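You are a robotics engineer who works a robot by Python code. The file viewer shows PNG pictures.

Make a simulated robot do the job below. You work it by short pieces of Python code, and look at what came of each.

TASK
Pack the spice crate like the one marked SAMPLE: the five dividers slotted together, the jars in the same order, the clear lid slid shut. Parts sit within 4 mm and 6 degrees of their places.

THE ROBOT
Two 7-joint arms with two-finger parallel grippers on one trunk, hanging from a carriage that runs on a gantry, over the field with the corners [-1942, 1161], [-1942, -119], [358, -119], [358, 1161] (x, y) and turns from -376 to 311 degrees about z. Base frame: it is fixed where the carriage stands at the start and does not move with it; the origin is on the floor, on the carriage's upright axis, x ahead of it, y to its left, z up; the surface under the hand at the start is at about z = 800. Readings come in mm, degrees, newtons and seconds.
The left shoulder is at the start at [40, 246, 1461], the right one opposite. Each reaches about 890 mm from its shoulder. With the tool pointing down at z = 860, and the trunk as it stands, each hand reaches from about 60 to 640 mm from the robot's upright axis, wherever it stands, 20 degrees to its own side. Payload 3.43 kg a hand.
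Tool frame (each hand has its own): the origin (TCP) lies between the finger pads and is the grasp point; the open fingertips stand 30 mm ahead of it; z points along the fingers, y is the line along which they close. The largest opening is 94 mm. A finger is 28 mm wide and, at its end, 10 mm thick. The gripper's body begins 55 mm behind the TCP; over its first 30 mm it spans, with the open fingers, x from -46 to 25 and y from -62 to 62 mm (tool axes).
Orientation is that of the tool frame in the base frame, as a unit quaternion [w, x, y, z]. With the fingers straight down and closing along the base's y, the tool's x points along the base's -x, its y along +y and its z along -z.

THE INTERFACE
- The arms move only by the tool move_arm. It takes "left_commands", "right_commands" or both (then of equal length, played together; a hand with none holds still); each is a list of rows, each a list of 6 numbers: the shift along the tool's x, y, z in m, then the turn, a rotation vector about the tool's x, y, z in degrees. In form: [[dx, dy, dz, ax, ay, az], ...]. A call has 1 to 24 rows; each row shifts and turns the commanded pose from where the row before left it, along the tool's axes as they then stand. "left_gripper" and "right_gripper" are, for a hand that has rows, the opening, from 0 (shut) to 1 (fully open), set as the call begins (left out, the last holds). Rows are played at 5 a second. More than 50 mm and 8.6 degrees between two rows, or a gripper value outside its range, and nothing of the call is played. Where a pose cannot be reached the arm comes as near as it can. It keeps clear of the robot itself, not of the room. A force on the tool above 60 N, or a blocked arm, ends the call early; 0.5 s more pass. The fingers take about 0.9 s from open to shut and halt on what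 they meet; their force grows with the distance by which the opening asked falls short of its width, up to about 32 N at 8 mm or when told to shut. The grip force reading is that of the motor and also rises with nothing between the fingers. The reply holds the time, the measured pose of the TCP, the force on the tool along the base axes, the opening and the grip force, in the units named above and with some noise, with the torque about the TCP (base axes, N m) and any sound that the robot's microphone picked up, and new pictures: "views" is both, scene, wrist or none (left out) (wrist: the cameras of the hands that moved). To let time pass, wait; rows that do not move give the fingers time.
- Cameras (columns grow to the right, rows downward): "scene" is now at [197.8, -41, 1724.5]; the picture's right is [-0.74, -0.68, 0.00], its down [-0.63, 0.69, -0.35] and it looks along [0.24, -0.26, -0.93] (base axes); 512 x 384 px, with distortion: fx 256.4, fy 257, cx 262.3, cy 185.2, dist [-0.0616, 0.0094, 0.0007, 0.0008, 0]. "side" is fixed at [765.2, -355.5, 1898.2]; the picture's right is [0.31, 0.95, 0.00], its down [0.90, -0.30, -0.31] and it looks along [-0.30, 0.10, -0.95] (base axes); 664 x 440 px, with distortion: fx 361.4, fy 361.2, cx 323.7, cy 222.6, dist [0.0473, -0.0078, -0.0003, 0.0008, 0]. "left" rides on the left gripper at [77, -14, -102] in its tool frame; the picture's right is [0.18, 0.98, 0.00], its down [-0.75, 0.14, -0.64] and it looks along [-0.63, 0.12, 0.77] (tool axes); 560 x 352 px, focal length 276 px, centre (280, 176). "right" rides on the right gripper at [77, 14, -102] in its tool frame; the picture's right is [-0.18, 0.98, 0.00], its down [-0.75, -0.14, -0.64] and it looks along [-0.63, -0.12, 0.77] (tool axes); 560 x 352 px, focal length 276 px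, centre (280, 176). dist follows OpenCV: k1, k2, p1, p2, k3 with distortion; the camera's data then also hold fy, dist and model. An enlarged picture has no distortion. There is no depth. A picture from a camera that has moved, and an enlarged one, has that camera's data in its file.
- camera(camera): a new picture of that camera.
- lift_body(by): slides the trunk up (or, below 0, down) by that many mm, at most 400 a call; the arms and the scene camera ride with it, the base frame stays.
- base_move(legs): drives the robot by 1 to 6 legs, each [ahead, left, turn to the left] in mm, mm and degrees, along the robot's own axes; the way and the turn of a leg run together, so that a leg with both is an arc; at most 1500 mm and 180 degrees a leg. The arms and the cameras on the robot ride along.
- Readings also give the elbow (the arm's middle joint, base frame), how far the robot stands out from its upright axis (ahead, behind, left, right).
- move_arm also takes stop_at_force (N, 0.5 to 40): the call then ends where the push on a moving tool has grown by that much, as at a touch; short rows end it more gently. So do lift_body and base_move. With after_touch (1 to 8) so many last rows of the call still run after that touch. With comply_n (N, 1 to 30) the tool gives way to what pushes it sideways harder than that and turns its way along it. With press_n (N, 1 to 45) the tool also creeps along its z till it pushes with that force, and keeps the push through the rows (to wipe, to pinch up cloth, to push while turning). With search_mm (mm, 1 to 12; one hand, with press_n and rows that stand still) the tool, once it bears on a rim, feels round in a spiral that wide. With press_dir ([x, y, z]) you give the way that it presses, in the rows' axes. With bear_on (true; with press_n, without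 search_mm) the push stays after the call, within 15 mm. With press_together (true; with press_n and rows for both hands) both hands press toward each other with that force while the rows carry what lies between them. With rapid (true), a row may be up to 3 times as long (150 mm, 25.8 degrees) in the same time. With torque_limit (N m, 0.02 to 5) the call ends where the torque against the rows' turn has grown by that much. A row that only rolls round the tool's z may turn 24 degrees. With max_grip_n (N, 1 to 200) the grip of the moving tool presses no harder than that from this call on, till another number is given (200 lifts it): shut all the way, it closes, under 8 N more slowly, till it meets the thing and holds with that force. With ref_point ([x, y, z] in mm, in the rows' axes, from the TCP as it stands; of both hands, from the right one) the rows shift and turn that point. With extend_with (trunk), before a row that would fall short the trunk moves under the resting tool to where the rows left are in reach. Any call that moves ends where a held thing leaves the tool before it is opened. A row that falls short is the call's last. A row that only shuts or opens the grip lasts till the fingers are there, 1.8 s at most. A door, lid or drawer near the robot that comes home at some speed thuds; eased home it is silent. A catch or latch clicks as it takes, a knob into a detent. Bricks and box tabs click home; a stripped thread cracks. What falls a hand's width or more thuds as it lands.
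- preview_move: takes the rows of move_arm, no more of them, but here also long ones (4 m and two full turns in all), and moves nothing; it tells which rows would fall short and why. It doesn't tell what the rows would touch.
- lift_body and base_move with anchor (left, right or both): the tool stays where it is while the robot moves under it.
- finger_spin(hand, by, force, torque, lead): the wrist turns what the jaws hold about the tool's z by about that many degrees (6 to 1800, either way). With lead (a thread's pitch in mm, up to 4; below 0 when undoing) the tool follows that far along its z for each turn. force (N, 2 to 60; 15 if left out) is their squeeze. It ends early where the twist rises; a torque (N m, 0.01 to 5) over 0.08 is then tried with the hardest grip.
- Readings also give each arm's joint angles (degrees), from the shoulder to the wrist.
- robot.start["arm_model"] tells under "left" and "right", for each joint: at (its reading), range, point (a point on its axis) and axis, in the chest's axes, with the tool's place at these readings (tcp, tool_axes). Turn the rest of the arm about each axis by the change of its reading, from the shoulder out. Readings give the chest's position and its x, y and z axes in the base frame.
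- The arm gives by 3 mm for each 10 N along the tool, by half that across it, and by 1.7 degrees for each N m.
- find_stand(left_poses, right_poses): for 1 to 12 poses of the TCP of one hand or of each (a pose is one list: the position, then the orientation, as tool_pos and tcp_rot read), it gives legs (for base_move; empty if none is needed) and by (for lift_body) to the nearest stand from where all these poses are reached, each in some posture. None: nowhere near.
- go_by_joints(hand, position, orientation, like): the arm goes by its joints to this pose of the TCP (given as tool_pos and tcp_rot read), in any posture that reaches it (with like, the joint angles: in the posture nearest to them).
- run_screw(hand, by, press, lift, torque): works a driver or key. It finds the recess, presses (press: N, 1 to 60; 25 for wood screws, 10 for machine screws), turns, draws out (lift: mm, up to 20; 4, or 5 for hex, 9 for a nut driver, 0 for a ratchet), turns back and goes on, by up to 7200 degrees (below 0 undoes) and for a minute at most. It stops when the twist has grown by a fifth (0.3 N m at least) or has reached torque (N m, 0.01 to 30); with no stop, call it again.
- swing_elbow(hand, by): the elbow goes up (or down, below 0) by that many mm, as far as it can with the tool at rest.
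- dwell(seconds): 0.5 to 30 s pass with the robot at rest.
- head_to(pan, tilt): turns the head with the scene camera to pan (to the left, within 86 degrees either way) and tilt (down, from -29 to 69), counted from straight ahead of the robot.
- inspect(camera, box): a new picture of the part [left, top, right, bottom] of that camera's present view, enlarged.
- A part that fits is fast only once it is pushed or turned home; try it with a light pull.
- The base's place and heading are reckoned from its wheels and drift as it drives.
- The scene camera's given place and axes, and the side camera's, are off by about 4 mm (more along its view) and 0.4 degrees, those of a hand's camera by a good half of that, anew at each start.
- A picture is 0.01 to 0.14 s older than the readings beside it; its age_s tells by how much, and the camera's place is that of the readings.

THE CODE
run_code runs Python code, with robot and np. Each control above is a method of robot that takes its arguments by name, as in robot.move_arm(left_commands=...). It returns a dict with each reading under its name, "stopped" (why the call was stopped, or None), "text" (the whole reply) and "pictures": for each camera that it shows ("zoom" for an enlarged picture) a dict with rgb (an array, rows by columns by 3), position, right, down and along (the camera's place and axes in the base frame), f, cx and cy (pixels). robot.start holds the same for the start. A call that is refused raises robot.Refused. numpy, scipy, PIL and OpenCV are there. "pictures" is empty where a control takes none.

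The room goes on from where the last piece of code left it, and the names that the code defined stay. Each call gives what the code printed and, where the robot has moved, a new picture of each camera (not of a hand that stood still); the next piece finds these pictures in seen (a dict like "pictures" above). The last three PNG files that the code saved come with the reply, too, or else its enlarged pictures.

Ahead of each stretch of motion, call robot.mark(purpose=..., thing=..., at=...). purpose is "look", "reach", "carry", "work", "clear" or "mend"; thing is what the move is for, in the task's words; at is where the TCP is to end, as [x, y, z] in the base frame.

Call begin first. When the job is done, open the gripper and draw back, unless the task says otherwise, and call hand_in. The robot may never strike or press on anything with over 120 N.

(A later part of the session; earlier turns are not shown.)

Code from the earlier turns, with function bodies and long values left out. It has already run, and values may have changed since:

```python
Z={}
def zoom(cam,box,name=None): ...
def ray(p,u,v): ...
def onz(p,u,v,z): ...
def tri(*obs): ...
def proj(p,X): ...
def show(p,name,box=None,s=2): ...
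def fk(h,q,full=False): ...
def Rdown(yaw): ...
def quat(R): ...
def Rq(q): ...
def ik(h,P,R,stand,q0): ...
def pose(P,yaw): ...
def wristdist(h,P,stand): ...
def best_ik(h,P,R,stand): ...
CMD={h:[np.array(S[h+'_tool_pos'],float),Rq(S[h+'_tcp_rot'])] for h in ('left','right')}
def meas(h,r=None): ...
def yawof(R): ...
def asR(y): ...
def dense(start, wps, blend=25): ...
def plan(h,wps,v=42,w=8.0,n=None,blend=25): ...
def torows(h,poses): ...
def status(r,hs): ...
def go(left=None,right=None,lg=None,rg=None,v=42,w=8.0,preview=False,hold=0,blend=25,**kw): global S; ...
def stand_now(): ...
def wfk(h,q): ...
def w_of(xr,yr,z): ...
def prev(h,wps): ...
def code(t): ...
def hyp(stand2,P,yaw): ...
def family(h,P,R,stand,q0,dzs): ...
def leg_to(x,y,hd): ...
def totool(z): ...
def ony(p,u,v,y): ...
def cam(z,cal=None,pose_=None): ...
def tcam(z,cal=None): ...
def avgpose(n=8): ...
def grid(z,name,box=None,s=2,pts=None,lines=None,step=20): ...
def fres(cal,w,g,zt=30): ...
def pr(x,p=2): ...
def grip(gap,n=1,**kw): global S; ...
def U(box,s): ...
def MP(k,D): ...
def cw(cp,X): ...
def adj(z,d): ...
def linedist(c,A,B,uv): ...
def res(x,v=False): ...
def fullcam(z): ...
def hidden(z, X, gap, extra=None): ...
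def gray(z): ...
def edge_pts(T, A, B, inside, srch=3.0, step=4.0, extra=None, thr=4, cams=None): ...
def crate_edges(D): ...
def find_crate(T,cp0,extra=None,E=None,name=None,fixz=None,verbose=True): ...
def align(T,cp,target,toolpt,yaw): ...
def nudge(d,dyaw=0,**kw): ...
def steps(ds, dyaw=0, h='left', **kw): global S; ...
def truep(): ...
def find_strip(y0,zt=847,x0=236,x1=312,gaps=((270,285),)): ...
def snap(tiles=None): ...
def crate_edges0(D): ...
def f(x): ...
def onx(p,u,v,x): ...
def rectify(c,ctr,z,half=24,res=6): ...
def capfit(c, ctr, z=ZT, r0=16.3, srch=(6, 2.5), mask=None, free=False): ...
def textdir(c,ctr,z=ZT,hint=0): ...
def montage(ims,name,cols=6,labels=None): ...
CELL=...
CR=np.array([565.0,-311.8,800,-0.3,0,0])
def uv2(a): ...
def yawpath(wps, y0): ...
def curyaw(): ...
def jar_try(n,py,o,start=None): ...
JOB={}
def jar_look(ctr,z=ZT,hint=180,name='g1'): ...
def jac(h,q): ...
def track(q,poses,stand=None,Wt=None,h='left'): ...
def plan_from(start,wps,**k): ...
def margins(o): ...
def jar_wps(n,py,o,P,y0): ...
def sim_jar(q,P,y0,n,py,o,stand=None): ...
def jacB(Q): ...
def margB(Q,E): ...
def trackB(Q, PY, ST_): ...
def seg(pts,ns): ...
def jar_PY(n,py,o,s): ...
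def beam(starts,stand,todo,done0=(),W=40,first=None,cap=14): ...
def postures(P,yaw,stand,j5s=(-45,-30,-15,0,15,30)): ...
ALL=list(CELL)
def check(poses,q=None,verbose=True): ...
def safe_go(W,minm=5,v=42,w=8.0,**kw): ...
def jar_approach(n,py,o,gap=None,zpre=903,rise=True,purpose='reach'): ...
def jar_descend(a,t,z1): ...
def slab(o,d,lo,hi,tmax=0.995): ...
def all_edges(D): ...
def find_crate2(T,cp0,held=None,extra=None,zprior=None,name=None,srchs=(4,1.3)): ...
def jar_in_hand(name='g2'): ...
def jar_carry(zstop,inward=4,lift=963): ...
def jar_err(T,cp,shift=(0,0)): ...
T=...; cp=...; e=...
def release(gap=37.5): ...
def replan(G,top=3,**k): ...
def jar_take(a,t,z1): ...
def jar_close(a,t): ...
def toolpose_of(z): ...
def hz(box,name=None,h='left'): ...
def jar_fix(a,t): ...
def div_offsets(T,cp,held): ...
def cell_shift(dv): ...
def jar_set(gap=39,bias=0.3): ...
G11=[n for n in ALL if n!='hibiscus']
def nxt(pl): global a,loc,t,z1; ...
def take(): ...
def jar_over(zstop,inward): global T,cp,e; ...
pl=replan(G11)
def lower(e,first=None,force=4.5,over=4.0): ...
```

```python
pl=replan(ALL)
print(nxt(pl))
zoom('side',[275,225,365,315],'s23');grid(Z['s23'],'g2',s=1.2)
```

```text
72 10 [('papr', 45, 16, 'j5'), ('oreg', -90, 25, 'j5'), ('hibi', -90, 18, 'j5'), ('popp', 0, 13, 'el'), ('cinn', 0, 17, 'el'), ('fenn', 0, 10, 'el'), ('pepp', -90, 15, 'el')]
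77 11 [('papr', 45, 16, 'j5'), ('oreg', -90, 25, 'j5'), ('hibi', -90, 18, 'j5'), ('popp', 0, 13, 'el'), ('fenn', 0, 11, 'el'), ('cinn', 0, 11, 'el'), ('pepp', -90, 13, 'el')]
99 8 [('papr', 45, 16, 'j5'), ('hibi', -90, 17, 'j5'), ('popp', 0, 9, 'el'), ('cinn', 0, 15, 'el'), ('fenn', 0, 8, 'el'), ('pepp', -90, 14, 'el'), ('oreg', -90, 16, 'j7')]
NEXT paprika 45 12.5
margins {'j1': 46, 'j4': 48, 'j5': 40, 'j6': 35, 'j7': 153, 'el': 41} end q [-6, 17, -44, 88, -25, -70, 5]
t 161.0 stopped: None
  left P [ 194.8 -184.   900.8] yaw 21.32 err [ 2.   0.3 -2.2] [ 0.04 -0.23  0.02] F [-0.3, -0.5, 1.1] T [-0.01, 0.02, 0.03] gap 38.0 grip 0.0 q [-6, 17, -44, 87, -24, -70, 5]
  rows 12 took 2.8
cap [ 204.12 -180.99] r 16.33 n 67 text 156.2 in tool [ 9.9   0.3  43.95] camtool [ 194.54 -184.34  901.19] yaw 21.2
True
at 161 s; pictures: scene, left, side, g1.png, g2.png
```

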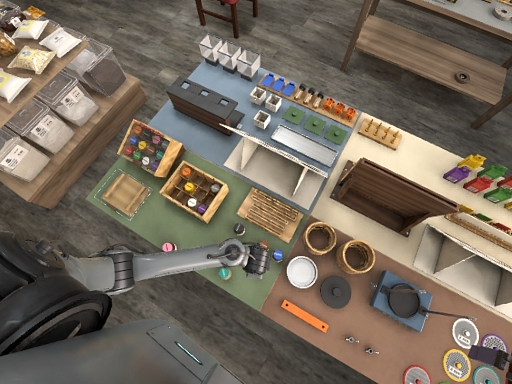

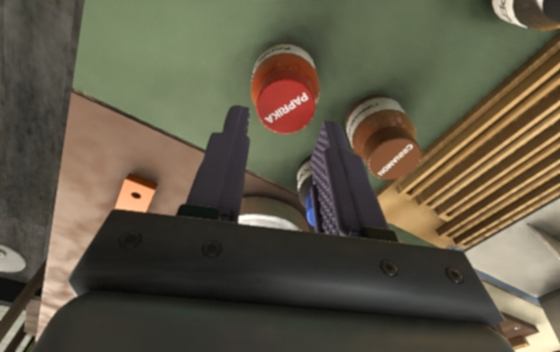

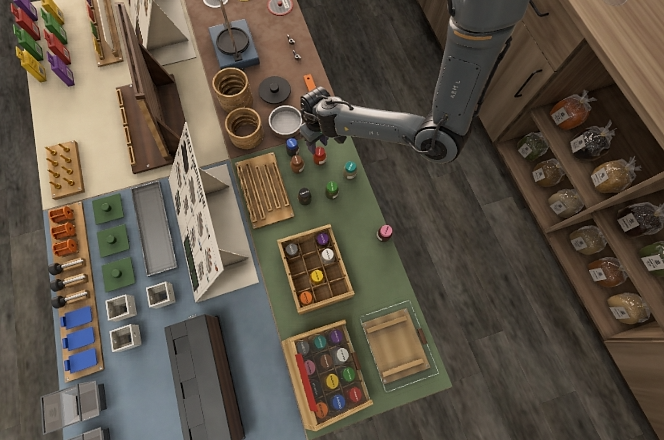

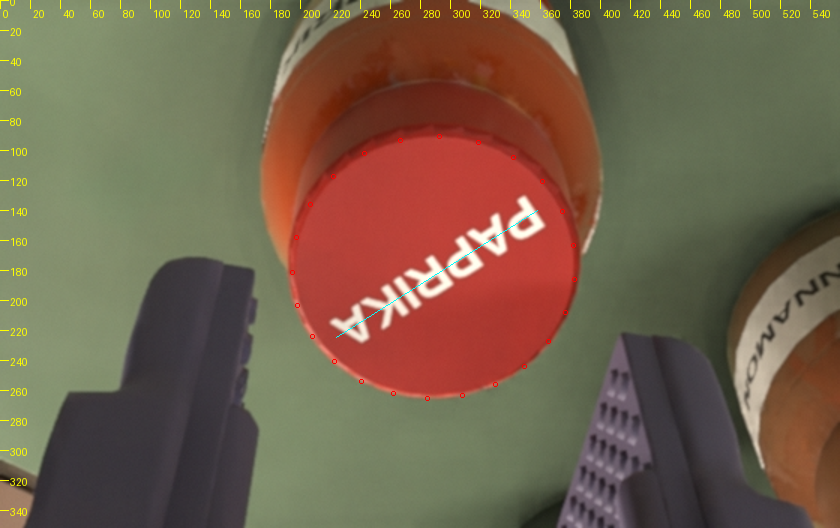

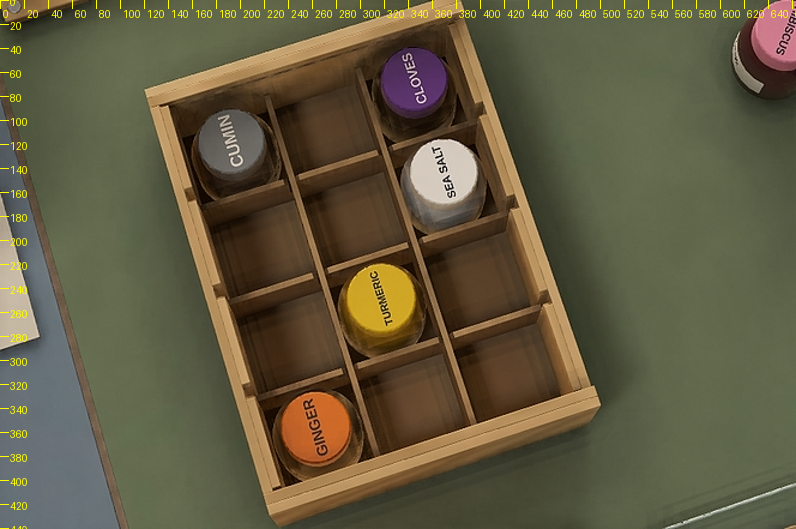

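```python
if take() and jar_over(962,1): print(jar_set(gap=38,bias=0.5))
```

```text
descend [ -2.19  -1.27 -23.39] dyaw 0.4
t 162.0 stopped: None
  left P [ 192.7 -184.5  879.3] yaw 21.68 err [ 2.1  1.  -0.3] [ 0.02 -0.11  0.02] F [0.0, -0.9, -0.3] T [0.02, -0.01, 0.0] gap 46.0 grip 0.0 q [-4, 17, -46, 82, -22, -66, 5]
cap [ 205.11 -179.95] r 16.22 n 70 text 156.2 in tool [13.53  0.2  21.96] camtool [ 192.36 -184.82  879.19] yaw 21.7
t 163.4 stopped: None
  left P [ 192.7 -184.4  879.3] yaw 21.68 err [ 2.1  1.1 -0.3] [ 0.02 -0.11  0.02] F [0.5, -0.5, 0.0] T [0.0, -0.02, -0.05] gap 33.0 grip 14.3 q [-4, 17, -46, 82, -22, -66, 5]
cap [ 205.13 -179.68] r 16.14 n 64 text 156.2 in tool [13.65  0.03 21.97] camtool [ 192.34 -184.76  879.19] yaw 21.7
margins {'j1': 44, 'j4': 40, 'j5': 16, 'j6': 28, 'j7': 157, 'el': 35} end q [-7, 19, 38, 74, -64, -69, -15]
t 166.8 stopped: None
  left P [ 631.4 -271.6  963.6] yaw 45.28 err [1.8 1.2 1.6] [0.21 0.09 0.12] F [-0.3, 0.7, -1.2] T [-0.01, 0.01, 0.04] gap 33.0 grip 14.7 q [-6, 18, 38, 74, -64, -70, -15]
  rows 15 took 3.4
cap [ 640.92 -261.61] r 16.68 n 52 text 180.0 in tool [14.05  0.14 21.97] camtool [ 630.95 -271.62  963.78] yaw 45.3
crate [ 564.34 -311.81  799.84   -0.41] sd [0.07 0.05 0.11 0.04] xm:15/0.0 xpi:18/-0.1 back:6/0.3 fi0:9/-0.0 fi1:9/-0.0 bi2:3/0.1 fi2:9/-0.0 fi3:4/-0.1 L1-:10/0.7 S1-0:8/0.2 S1-2:4/0.2 S1+0:9/0.4 S1+2:3/0.3
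jar bottom to go [ -0.97  -1.   -79.55] camtool [ 630.95 -271.62  963.78] tilt [0.3  0.01]
{'L0': (-0.5, 12), 'L1': (-0.7, 21), 'S0': (0.1, 10), 'S1': (0.3, 28)} [-0.5 -0.8]
jar bottom to go [ -1.48  -1.84 -79.55] camtool [ 630.95 -271.62  963.78] tilt [0.3  0.01]
margins {'j1': 59, 'j4': 37, 'j5': 24, 'j6': 41, 'j7': 145, 'el': 75} end q [-4, 23, 23, 57, -42, -55, -27]
['time_s: 171.4', "left joints allow a turn about the tool's z of: [250.0, -360.0]", "stopped in row 17 (left hand): the force on the tool changed by as much as was asked; the commanded pose now lies on the row's line, as far along as the tool got"]
t 171.4 stopped: stopped in row 17 (left hand): the force on the tool changed by as much as was asked; the commanded pose now lies on the row's line, as far along as the tool got
  left P [ 630.6 -274.   885.6] yaw 45.39 err [0. 0. 0.] [0.21 0.09 0.23] F [-0.6, -0.2, 1.1] T [-0.01, 0.0, 0.04] gap 33.0 grip 15.2 q [-5, 23, 24, 58, -44, -56, -25]
went 76.4 of 79.6; TCP z 886.2, expected 885.2
t 172.8 stopped: None
  left P [ 630.2 -273.5  885.5] yaw 45.39 err [-0.4  0.5 -0.1] [0.21 0.09 0.23] F [0.2, 0.1, -0.4] T [0.0, -0.02, 0.01] gap 41.5 grip 0.0 q [-5, 23, 24, 58, -44, -56, -25]
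True
at 173 s; pictures: scene, left, side, g2.png, g1.png
```

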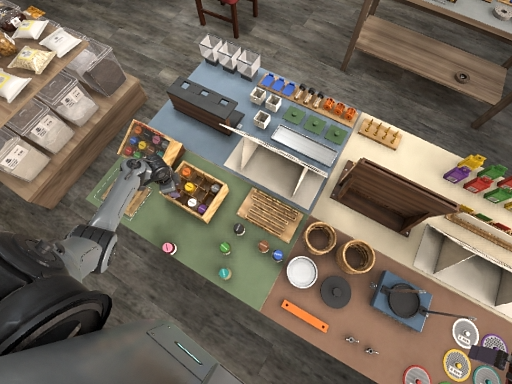

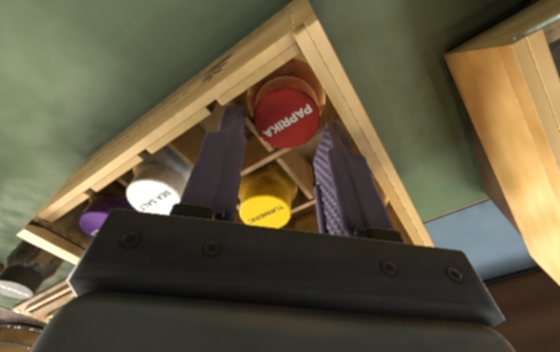

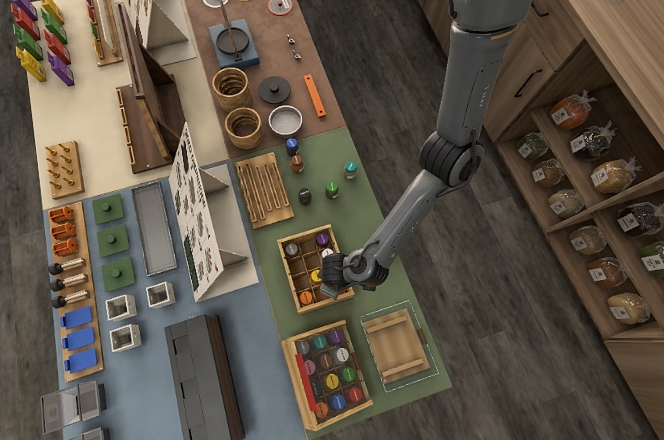

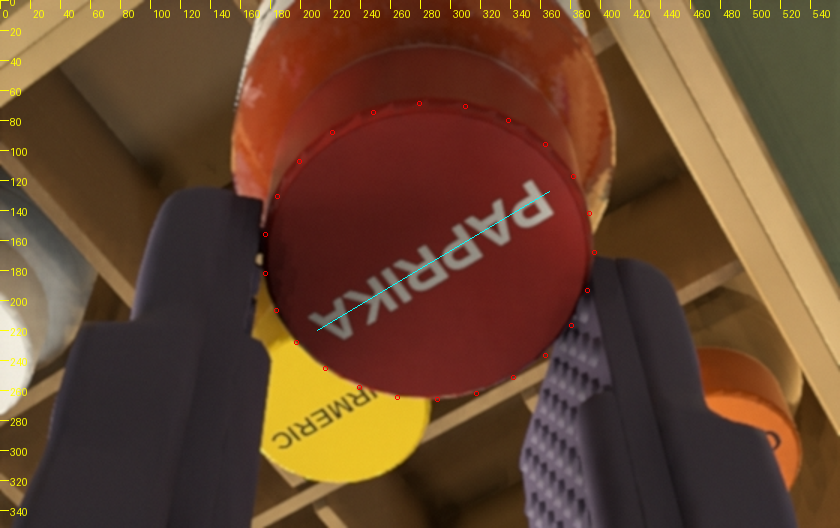

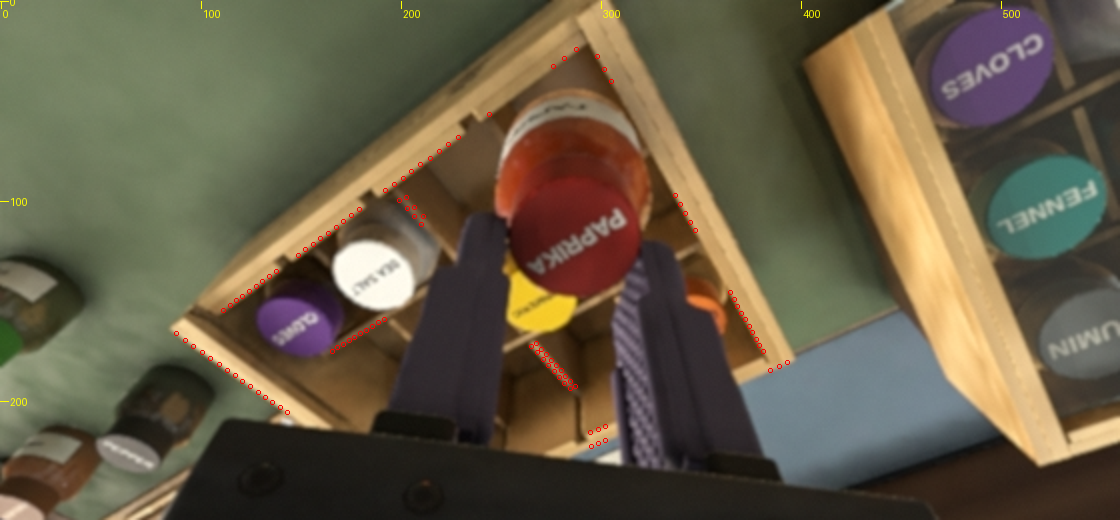

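```python
pl=replan(ALL)
print(nxt(pl))
zoom('side',[275,225,365,315],'s23');grid(Z['s23'],'g2',s=1.2)
```

```text
77 9 [('fenn', 0, 24, 'j5'), ('oreg', -90, 23, 'j5'), ('hibi', -90, 16, 'j5'), ('popp', 0, 9, 'el'), ('cinn', 0, 14, 'el'), ('pepp', -90, 16, 'el')]
77 9 [('oreg', -90, 25, 'j5'), ('hibi', -90, 18, 'j5'), ('popp', 0, 12, 'el'), ('cinn', 0, 16, 'el'), ('fenn', 0, 9, 'el'), ('pepp', -90, 15, 'el')]
85 10 [('oreg', -90, 25, 'j5'), ('hibi', -90, 18, 'j5'), ('popp', 0, 12, 'el'), ('fenn', 0, 11, 'el'), ('cinn', 0, 10, 'el'), ('pepp', -90, 12, 'el')]
NEXT fennel 0 0
margins {'j1': 36, 'j4': 39, 'j5': 28, 'j6': 43, 'j7': 111, 'el': 70} end q [-20, 32, -42, 100, -18, -63, -61]
t 176.0 stopped: None
  left P [ 287.7 -101.8  901.9] yaw -42.31 err [ 0.4 -0.  -1.1] [ 0.11 -0.04  0.09] F [0.1, -0.1, -0.4] T [0.0, -0.03, -0.02] gap 37.5 grip 0.1 q [-19, 32, -43, 100, -18, -63, -60]
  rows 14 took 3.2
cap [ 286.33 -102.13] r 16.30 n 68 text 137.5 in tool [-1.03  0.7  45.08] camtool [ 287.49 -102.38  902.38] yaw -42.4
True
at 176 s; pictures: scene, left, side, g1.png, g2.png
```

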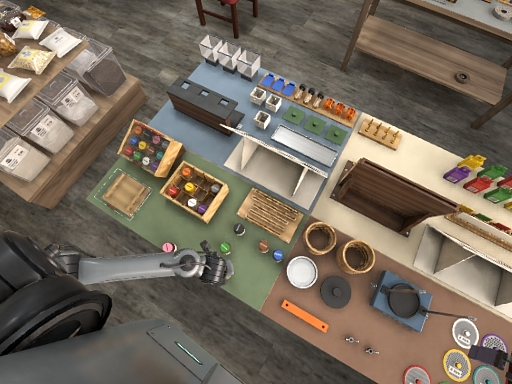

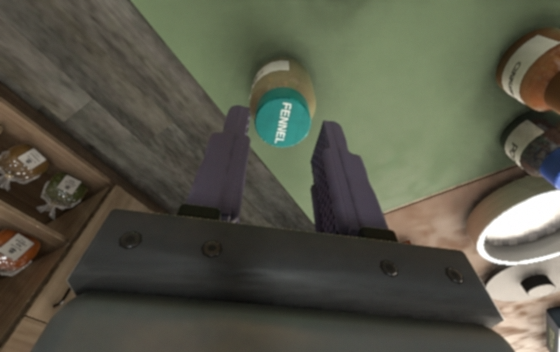

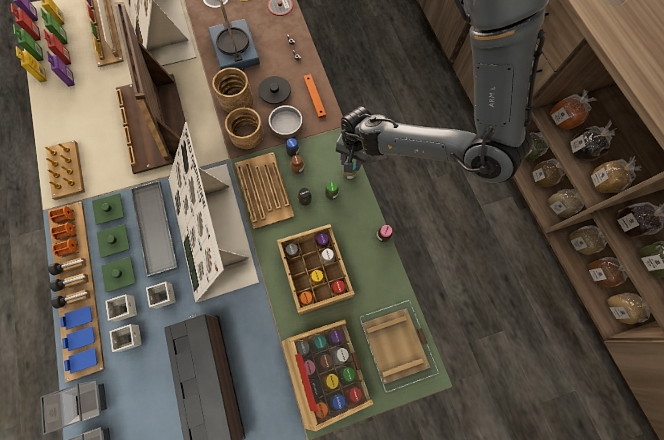

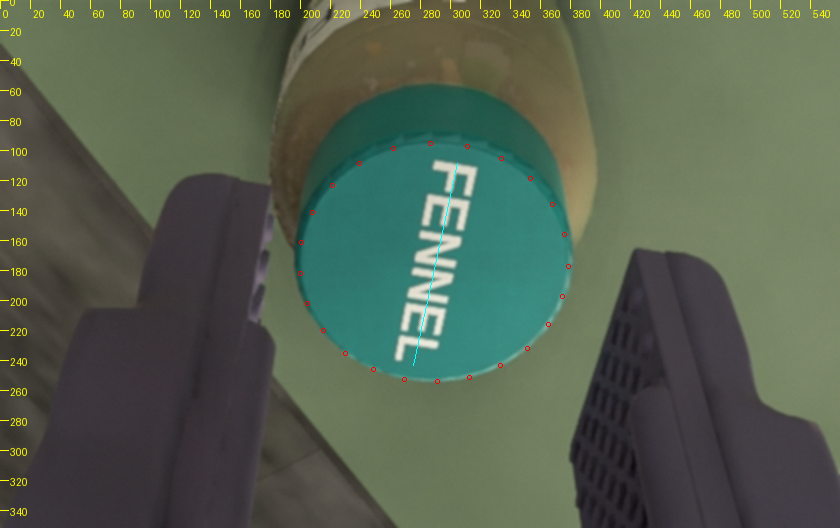

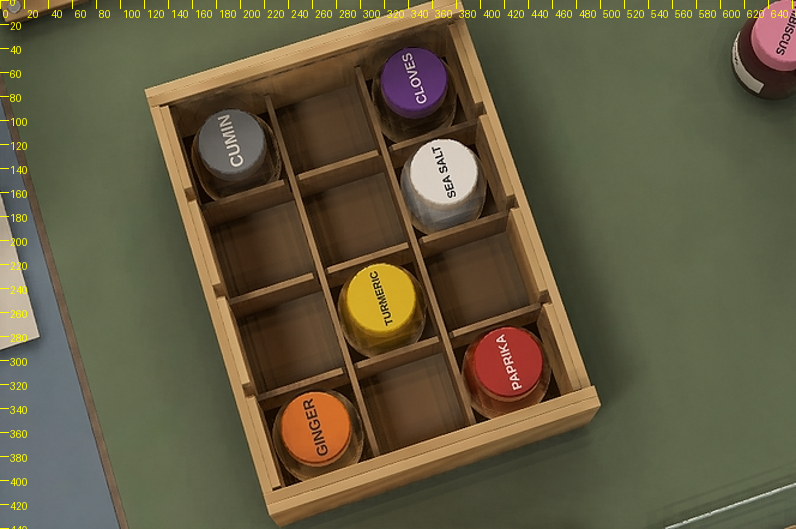

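```python
if take() and jar_over(962,0.7): print(jar_set(gap=38))
```

```text
descend [ -1.2    0.21 -24.58] dyaw 0.2
t 177.2 stopped: None
  left P [ 286.7 -102.   878.2] yaw -42.31 err [ 0.6 -0.4 -0.2] [ 0.11 -0.04 -0.1 ] F [-0.1, 1.1, -0.1] T [-0.01, 0.0, 0.01] gap 45.6 grip 0.1 q [-17, 31, -46, 94, -16, -60, -61]
cap [ 287.05 -102.34] r 16.57 n 62 text 137.5 in tool [ 1.15 -0.28 21.19] camtool [ 285.94 -101.81  878.49] yaw -42.3
t 178.4 stopped: None
  left P [ 286.2 -102.3  878.2] yaw -42.31 err [ 0.1 -0.7 -0.2] [ 0.11 -0.04 -0.1 ] F [0.1, -0.6, 0.8] T [-0.02, -0.05, -0.02] gap 32.9 grip 14.6 q [-17, 31, -46, 94, -16, -60, -61]
cap [ 286.39 -103.1 ] r 16.60 n 44 text 137.8 in tool [ 1.35  0.13 21.19] camtool [ 285.43 -102.13  878.49] yaw -42.3
margins {'j1': 37, 'j4': 32, 'j5': 21, 'j6': 31, 'j7': 112, 'el': 41} end q [-6, 11, 22, 83, -59, -75, -47]
t 181.1 stopped: None
  left P [ 488.1 -309.9  961.9] yaw 0.11 err [-1.3  1.4 -0.1] [0.   0.11 0.22] F [0.3, -0.2, 0.3] T [0.0, 0.04, -0.03] gap 32.9 grip 14.7 q [-6, 9, 24, 84, -56, -77, -52]
  rows 11 took 2.7
cap [ 490.36 -310.64] r 16.36 n 44 text 180.2 in tool [ 1.4   0.45 21.19] camtool [ 488.98 -310.21  962.43] yaw 0.2
crate [ 565.44 -311.41  800.27   -0.31] sd [0.07 0.07 0.08 0.05] xm:8/0.0 back:25/-0.0 front:15/-0.1 bi0:9/-0.0 fi0:9/0.0 bi1:9/-0.0 L0-:11/0.2 L1-:8/1.2 S0-0:8/-0.0 S0-1:8/-0.0 S0-2:8/-0.0 L0+:10/0.0 L1+:8/1.0 S0+0:8/0.0 S0+1:8/0.1 S0+2:8/-0.0
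jar bottom to go [  0.16  -0.85 -78.62] camtool [ 488.98 -310.21  962.43] tilt [0.04 0.06]
{'L0': (-0.1, 21), 'L1': (-1.1, 16), 'S0': (-0.0, 46)} [ 0.3 -0.6]
jar bottom to go [  0.46  -1.45 -78.62] camtool [ 488.98 -310.21  962.43] tilt [0.04 0.06]
margins {'j1': 60, 'j4': 48, 'j5': 31, 'j6': 34, 'j7': 114, 'el': 48} end q [-4, 17, 8, 68, -38, -61, -58]
['time_s: 185.8', "left joints allow a turn about the tool's z of: [220.0, -180.0]", "stopped in row 16 (left hand): the force on the tool changed by as much as was asked; the commanded pose now lies on the row's line, as far along as the tool got"]
t 185.8 stopped: stopped in row 16 (left hand): the force on the tool changed by as much as was asked; the commanded pose now lies on the row's line, as far along as the tool got
  left P [ 489.6 -313.8  885.3] yaw 0.11 err [0. 0. 0.] [0.   0.11 0.22] F [-0.6, 0.2, -0.3] T [0.03, -0.03, 0.01] gap 32.9 grip 14.5 q [-4, 17, 8, 68, -39, -61, -57]
went 76.7 of 78.6; TCP z 885.3, expected 884.3
t 187.1 stopped: None
  left P [ 489.6 -313.3  885.2] yaw 0.00 err [ 0.   0.5 -0.1] [0.11 0.11 0.11] F [0.4, -0.3, -0.2] T [0.01, 0.01, 0.0] gap 41.8 grip 0.0 q [-4, 17, 8, 68, -39, -61, -57]
True
at 187 s; pictures: scene, left, side, g2.png, g1.png
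```

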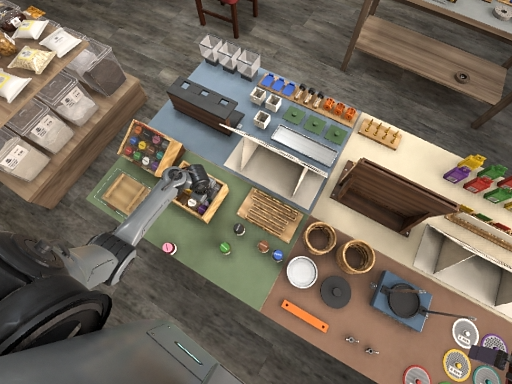

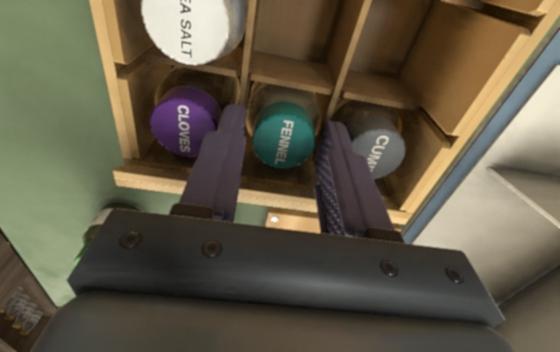

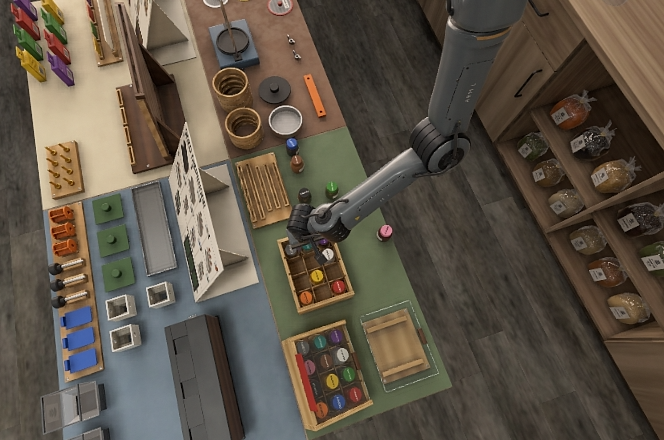

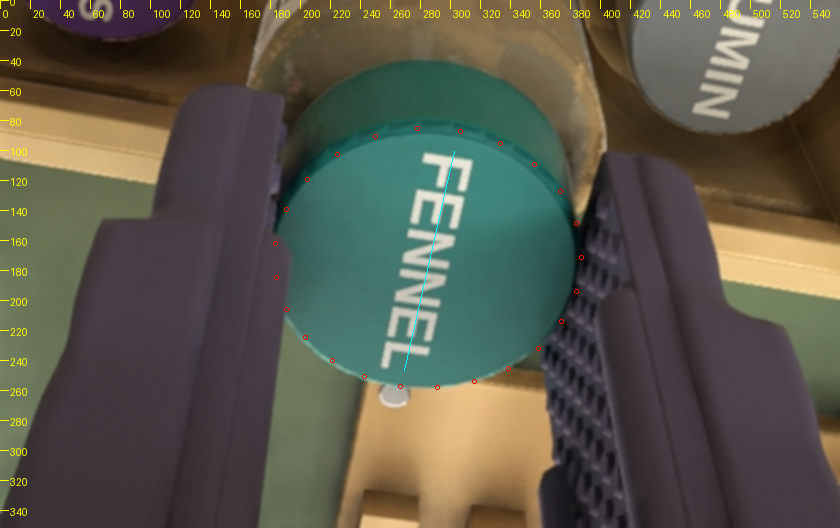

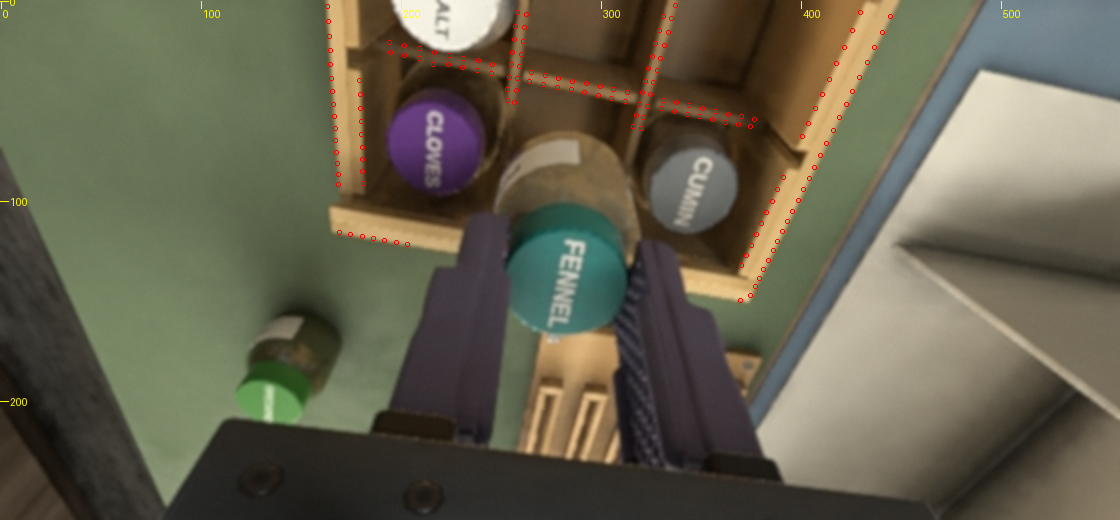

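```python
pl=replan(ALL)
print(nxt(pl))
zoom('side',[275,225,365,315],'s23');grid(Z['s23'],'g2',s=1.2)
```

```text
91 7 [('oreg', -90, 22, 'j5'), ('hibi', -90, 16, 'j5'), ('popp', 0, 7, 'el'), ('cinn', 0, 13, 'el'), ('pepp', -90, 15, 'el')]
147 5 [('oreg', -90, 22, 'j5'), ('hibi', -90, 16, 'j5'), ('cinn', 45, 10, 'el'), ('popp', 0, 5, 'el'), ('pepp', -90, 17, 'el')]
165 6 [('oreg', -90, 22, 'j5'), ('hibi', -90, 16, 'j5'), ('popp', 0, 7, 'el'), ('pepp', -90, 19, 'el'), ('cinn', 0, 6, 'el')]
NEXT oregano -90 0
margins {'j1': 51, 'j4': 46, 'j5': 31, 'j6': 40, 'j7': 67, 'el': 58} end q [-11, 34, -36, 94, -39, -58, -105]
t 190.8 stopped: None
  left P [ 333.9 -180.3  902. ] yaw -98.76 err [-1.5  0.9 -1. ] [ 0.09  0.07 -0.06] F [-0.4, 0.9, 0.0] T [0.01, -0.02, 0.01] gap 38.1 grip 0.0 q [-11, 34, -36, 94, -39, -57, -105]
  rows 16 took 3.7
cap [ 334.92 -181.47] r 16.56 n 70 text 170.2 in tool [ 1.6  -1.19 44.96] camtool [ 333.98 -179.73  902.26] yaw -98.7
True
at 191 s; pictures: scene, left, side, g1.png, g2.png
```

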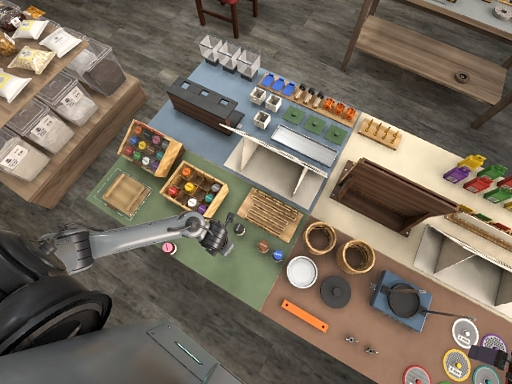

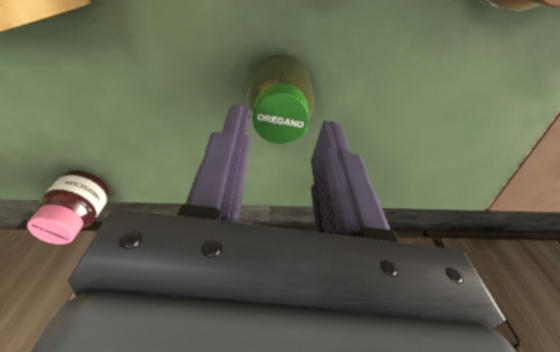

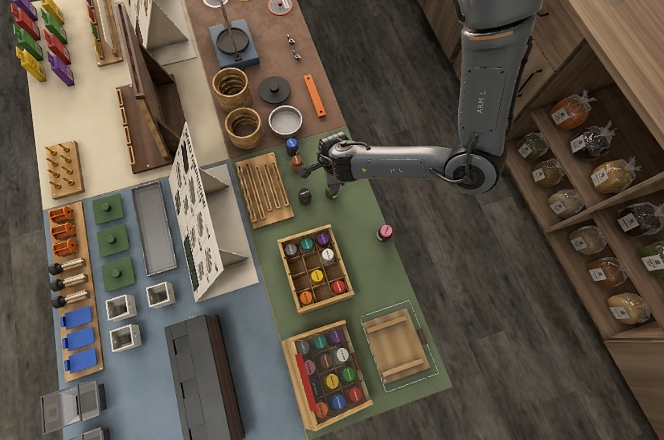

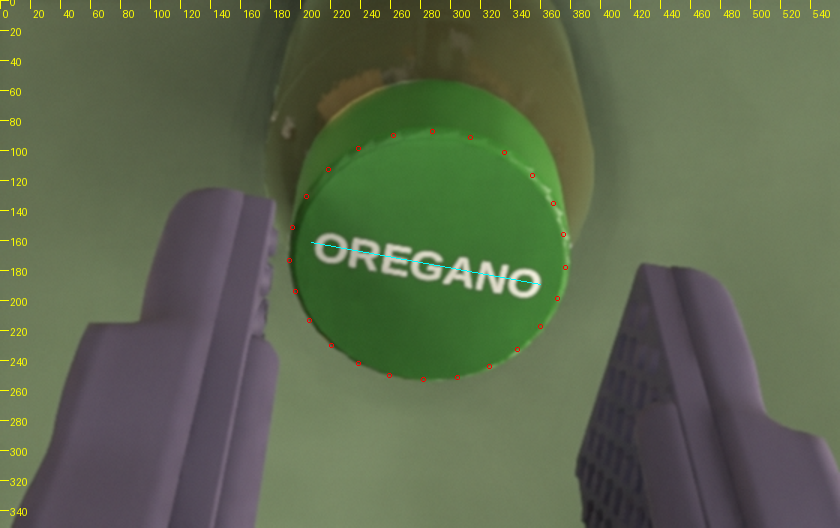

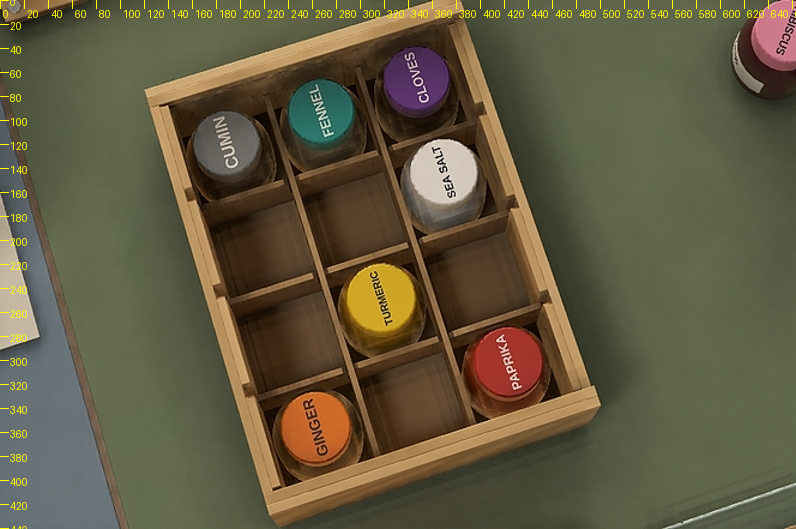

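```python
def curyaw():
    y=yawof(CMD['left'][1]);return y+360 if y<-135 else y
if take() and jar_over(950,0.7): print(jar_set(gap=38))
```

```text
descend [  0.94  -1.75 -24.46] dyaw -0.7
t 191.9 stopped: None
  left P [ 335.7 -180.   878. ] yaw -99.24 err [-0.7  2.9 -0.5] [ 0.07 -0.09  0.19] F [-0.2, -0.1, -0.2] T [-0.01, 0.0, 0.0] gap 45.9 grip 0.2 q [-8, 33, -39, 88, -34, -54, -108]
cap [ 334.72 -179.84] r 16.71 n 68 text 170.2 in tool [-0.41  0.95 21.53] camtool [ 335.62 -180.41  878.83] yaw -99.2
t 193.1 stopped: None
  left P [ 335.4 -180.   878. ] yaw -99.24 err [-1.   2.9 -0.5] [ 0.07 -0.09  0.19] F [0.0, 0.4, -0.3] T [-0.01, -0.01, 0.0] gap 32.9 grip 14.9 q [-8, 33, -39, 88, -34, -54, -108]
cap [ 335.31 -179.38] r 16.38 n 44 text 172.0 in tool [-1.01  0.12 21.53] camtool [ 335.29 -180.41  878.83] yaw -99.2
margins {'j1': 50, 'j4': 39, 'j5': 21, 'j6': 46, 'j7': 66, 'el': 98} end q [-11, 48, -9, 79, -59, -36, -106]
t 195.8 stopped: None
  left P [ 590.7 -261.2  947.8] yaw -89.76 err [ 0.3  2.4 -2.2] [-0.16 -0.16 -0.02] F [0.2, -0.7, -0.3] T [-0.02, 0.02, 0.0] gap 32.9 grip 14.7 q [-12, 48, -8, 80, -59, -36, -107]
  rows 11 took 2.7
cap [ 589.86 -260.23] r 16.30 n 47 text 181.5 in tool [-1.04  0.12 21.53] camtool [ 589.94 -261.19  948.99] yaw -89.7
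crate [ 563.85 -313.02  799.81   -0.39] sd [0.06 0.07 0.08 0.06] xm:27/-0.0 xp:17/-0.1 front:17/-1.3 fi0:9/-1.2 fi3:5/-1.2 L1-:29/0.1 S0-1:8/0.2 S1-1:6/0.4 S2-1:4/-0.1 L0+:3/-0.7 L1+:46/0.1 S0+1:7/0.3 S1+1:6/0.5 S2+1:4/-0.1
jar bottom to go [ -0.92  -2.74 -65.56] camtool [ 589.94 -261.19  948.99] tilt [-0.22 -0.13]
{'L1': (-0.1, 92), 'S0': (0.2, 29), 'S1': (0.5, 14), 'S2': (-0.1, 11)} [ 0.2 -0.3]
jar bottom to go [ -0.73  -3.09 -65.56] camtool [ 589.94 -261.19  948.99] tilt [-0.22 -0.13]
margins {'j1': 57, 'j4': 42, 'j5': 26, 'j6': 72, 'j7': 52, 'el': 120} end q [-4, 42, -16, 62, -48, -33, -120]
['time_s: 199.9', "left joints allow a turn about the tool's z of: [120.0, -360.0]", "stopped in row 14 (left hand): the force on the tool changed by as much as was asked; the commanded pose now lies on the row's line, as far along as the tool got"]
t 199.9 stopped: stopped in row 14 (left hand): the force on the tool changed by as much as was asked; the commanded pose now lies on the row's line, as far along as the tool got
  left P [ 588.9 -263.8  883.8] yaw -89.76 err [0. 0. 0.] [ 0.   -0.16 -0.02] F [0.0, 0.9, -0.2] T [0.0, -0.01, 0.01] gap 32.9 grip 14.6 q [-4, 43, -16, 64, -48, -33, -118]
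went 66.2 of 65.6; TCP z 884.4, expected 884.4
t 200.8 stopped: None
  left P [ 588.9 -263.9  883.8] yaw -89.76 err [ 0.  -0.1  0. ] [ 0.   -0.16 -0.02] F [0.1, -0.2, -0.4] T [0.0, 0.01, 0.03] gap 37.9 grip 0.0 q [-4, 43, -16, 64, -48, -33, -118]
True
at 201 s; pictures: scene, left, side, g2.png, g1.png
```

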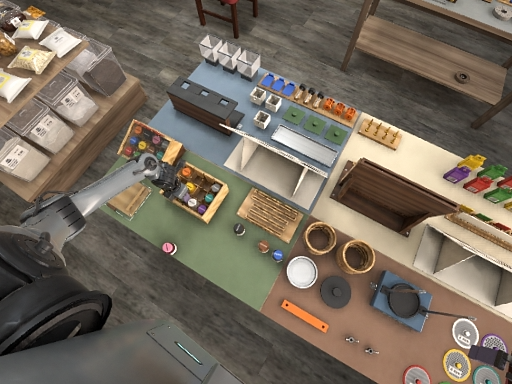

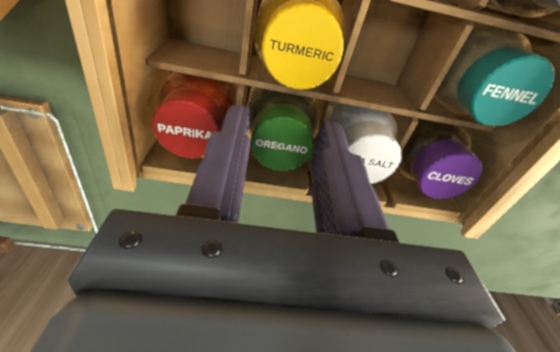

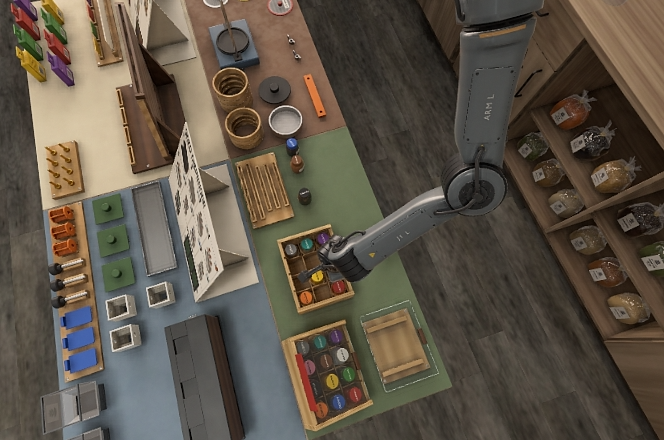

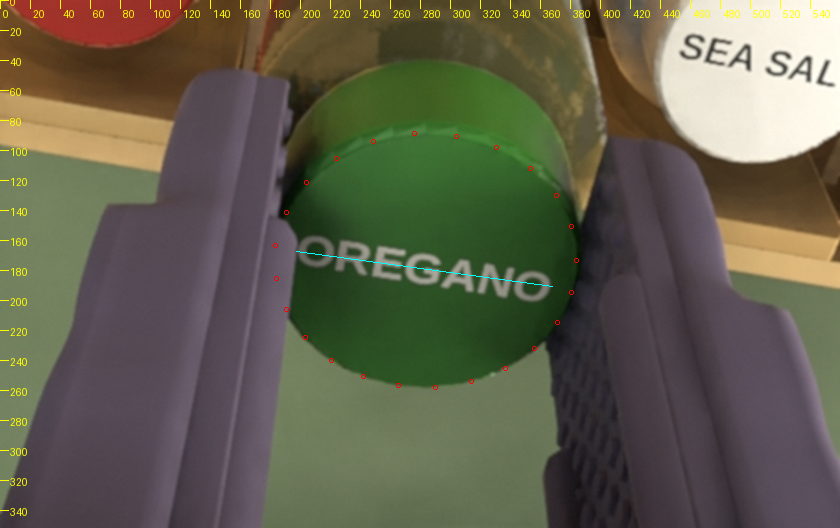

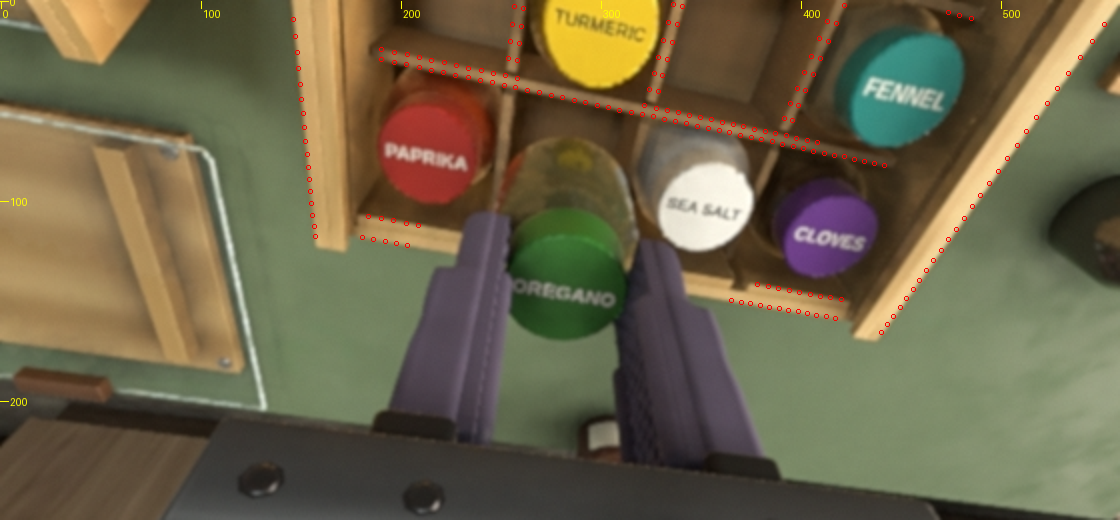

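```python
Z['T_oreg']=T
pl=replan(ALL)
print(nxt(pl))
zoom('side',[275,225,365,315],'s23');grid(Z['s23'],'g2',s=1.2)
```

```text
71 8 [('hibi', -90, 16, 'j5'), ('popp', 0, 8, 'el'), ('cinn', 0, 14, 'el'), ('pepp', -90, 16, 'el')]
116 6 [('hibi', -90, 16, 'j5'), ('cinn', 45, 10, 'el'), ('popp', 0, 6, 'el'), ('pepp', -90, 18, 'el')]
129 7 [('hibi', -90, 16, 'j5'), ('popp', 0, 8, 'el'), ('pepp', -90, 20, 'el'), ('cinn', 0, 7, 'el')]
NEXT hibiscus -90 0
margins {'j1': 25, 'j4': 44, 'j5': 29, 'j6': 52, 'j7': 59, 'el': 35} end q [-41, 7, 26, 96, -38, -54, -21]
t 205.2 stopped: None
  left P [524.1 -71.7 903.7] yaw 47.80 err [-0.3  0.1  0.7] [ 0.45 -0.18  0.2 ] F [0.8, 0.6, -0.9] T [0.03, 0.01, 0.01] gap 37.9 grip 0.1 q [-40, 7, 26, 96, -38, -54, -21]
  rows 20 took 4.4
cap [523.2  -71.29] r 16.47 n 65 text 317.2 in tool [-0.19 -1.48 46.94] camtool [524.37 -72.41 904.24] yaw 47.8
True
at 205 s; pictures: scene, left, side, g1.png, g2.png
```

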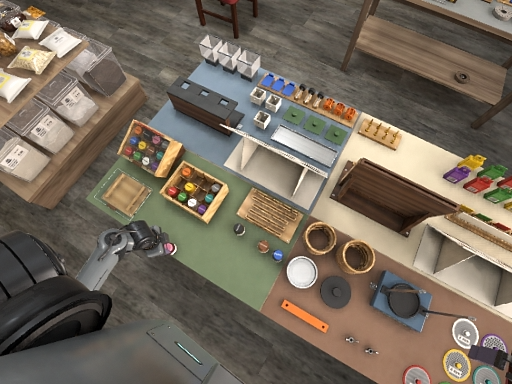

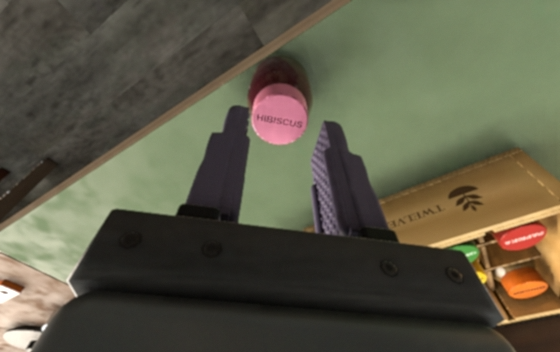

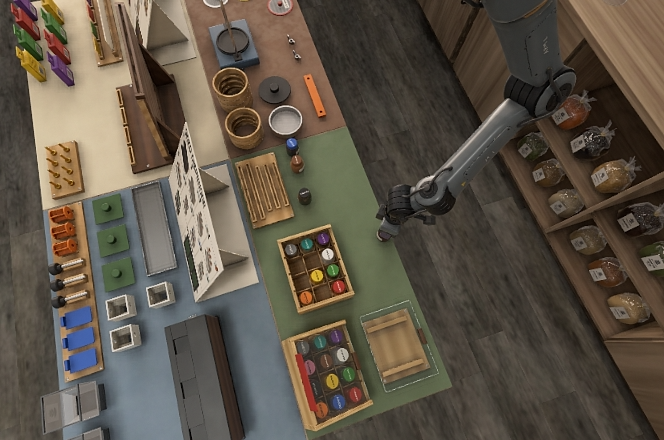

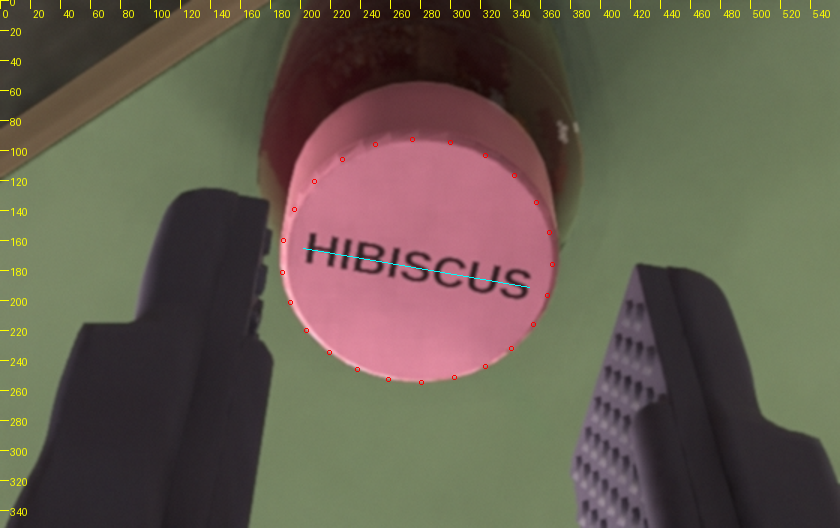

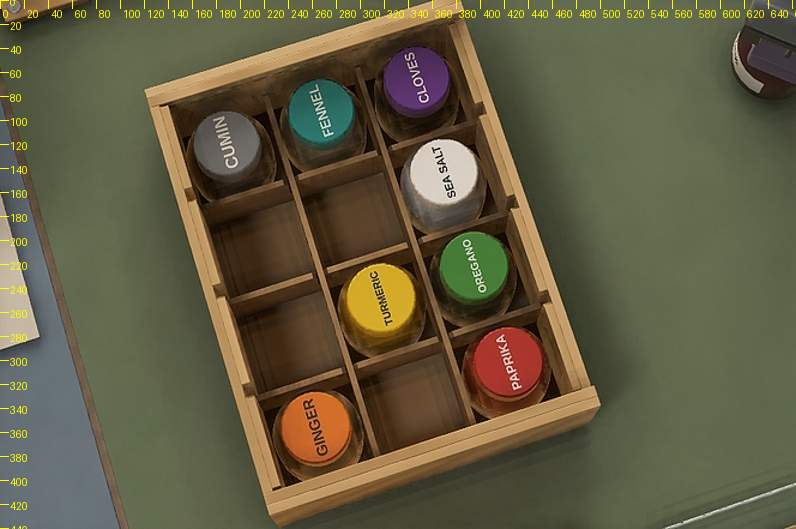

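```python
if take() and jar_over(962,0.7): print(jar_set(gap=38))
```

```text
descend [ -1.2    0.98 -26.44] dyaw -0.2
t 206.2 stopped: None
  left P [523.  -70.4 876.8] yaw 47.44 err [-0.2  0.4  0.2] [-0.06 -0.15  0.07] F [1.7, 0.4, -0.9] T [0.02, 0.03, -0.02] gap 45.9 grip 0.1 q [-39, 8, 22, 90, -32, -51, -24]
cap [523.08 -71.49] r 16.33 n 72 text 317.2 in tool [-0.19  0.64 19.65] camtool [522.68 -70.94 876.95] yaw 47.4
t 207.4 stopped: None
  left P [522.9 -70.6 876.9] yaw 47.39 err [-0.3  0.2  0.3] [-0.06 -0.15  0.02] F [-0.2, 0.3, 0.2] T [0.0, 0.03, 0.01] gap 33.1 grip 14.8 q [-39, 8, 22, 90, -32, -51, -24]
cap [522.73 -71.1 ] r 16.33 n 50 text 299.5 in tool [ 0.11  0.02 19.81] camtool [522.59 -71.19 877.11] yaw 47.3
margins {'j1': 24, 'j4': 37, 'j5': 15, 'j6': 47, 'j7': 65, 'el': 31} end q [9, 39, -13, 68, -66, -45, -107]
t 212.1 stopped: None
  left P [ 540.7 -362.   963.1] yaw -90.32 err [ 0.9 -1.1  1.1] [-0.08 -0.08 -0.14] F [0.3, 0.0, -0.5] T [-0.01, 0.01, 0.03] gap 33.1 grip 14.2 q [9, 39, -13, 68, -66, -45, -107]
  rows 21 took 4.7
cap [ 540.39 -362.2 ] r 16.34 n 45 text 184.0 in tool [ 0.2   0.08 19.81] camtool [ 540.46 -361.93  963.37] yaw -90.3
crate [ 565.15 -313.03  799.95   -0.42] sd [0.05 0.05 0.08 0.04] xm:18/0.1 xp:39/-0.0 front:23/-0.9 bi0:9/-0.0 fi0:4/-0.8 bi1:9/0.0 fi1:6/-0.7 bi2:9/0.0 bi3:8/0.0 fi3:9/-0.5 L0-:13/0.3 L1-:11/0.9 S0-2:4/0.3 S2-0:7/0.1 L0+:9/0.2 L1+:11/0.7 S2+0:7/0.4 S2+1:9/0.1 S2+2:8/-0.0
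jar bottom to go [ -0.72  -0.5  -81.22] camtool [ 540.46 -361.93  963.37] tilt [-0.19 -0.03]
{'L0': (-0.3, 36), 'L1': (-1.0, 26), 'S2': (0.0, 42)} [0.  0.1]
jar bottom to go [ -0.72  -0.35 -81.22] camtool [ 540.46 -361.93  963.37] tilt [-0.19 -0.03]
margins {'j1': 75, 'j4': 28, 'j5': 20, 'j6': 63, 'j7': 48, 'el': 114} end q [14, 33, -21, 48, -49, -39, -124]
['time_s: 216.7', "left joints allow a turn about the tool's z of: [130.0, -360.0]", "stopped in row 16 (left hand): the force on the tool changed by as much as was asked; the commanded pose now lies on the row's line, as far along as the tool got"]
t 216.7 stopped: stopped in row 16 (left hand): the force on the tool changed by as much as was asked; the commanded pose now lies on the row's line, as far along as the tool got
  left P [ 539.5 -363.1  882.9] yaw -90.32 err [0. 0. 0.] [-0.08 -0.08 -0.14] F [-0.6, 0.9, 0.8] T [0.03, 0.03, 0.01] gap 33.1 grip 14.4 q [15, 34, -22, 48, -49, -38, -122]
went 79.1 of 81.2; TCP z 883.3, expected 883.0
t 217.8 stopped: None
  left P [ 539.6 -363.2  882.9] yaw -90.32 err [ 0.1 -0.1  0. ] [-0.08 -0.08 -0.14] F [0.2, 0.9, 0.2] T [-0.01, -0.04, 0.01] gap 43.0 grip 0.1 q [15, 34, -22, 48, -49, -38, -122]
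True
at 218 s; pictures: scene, left, side, g2.png, g1.png
```

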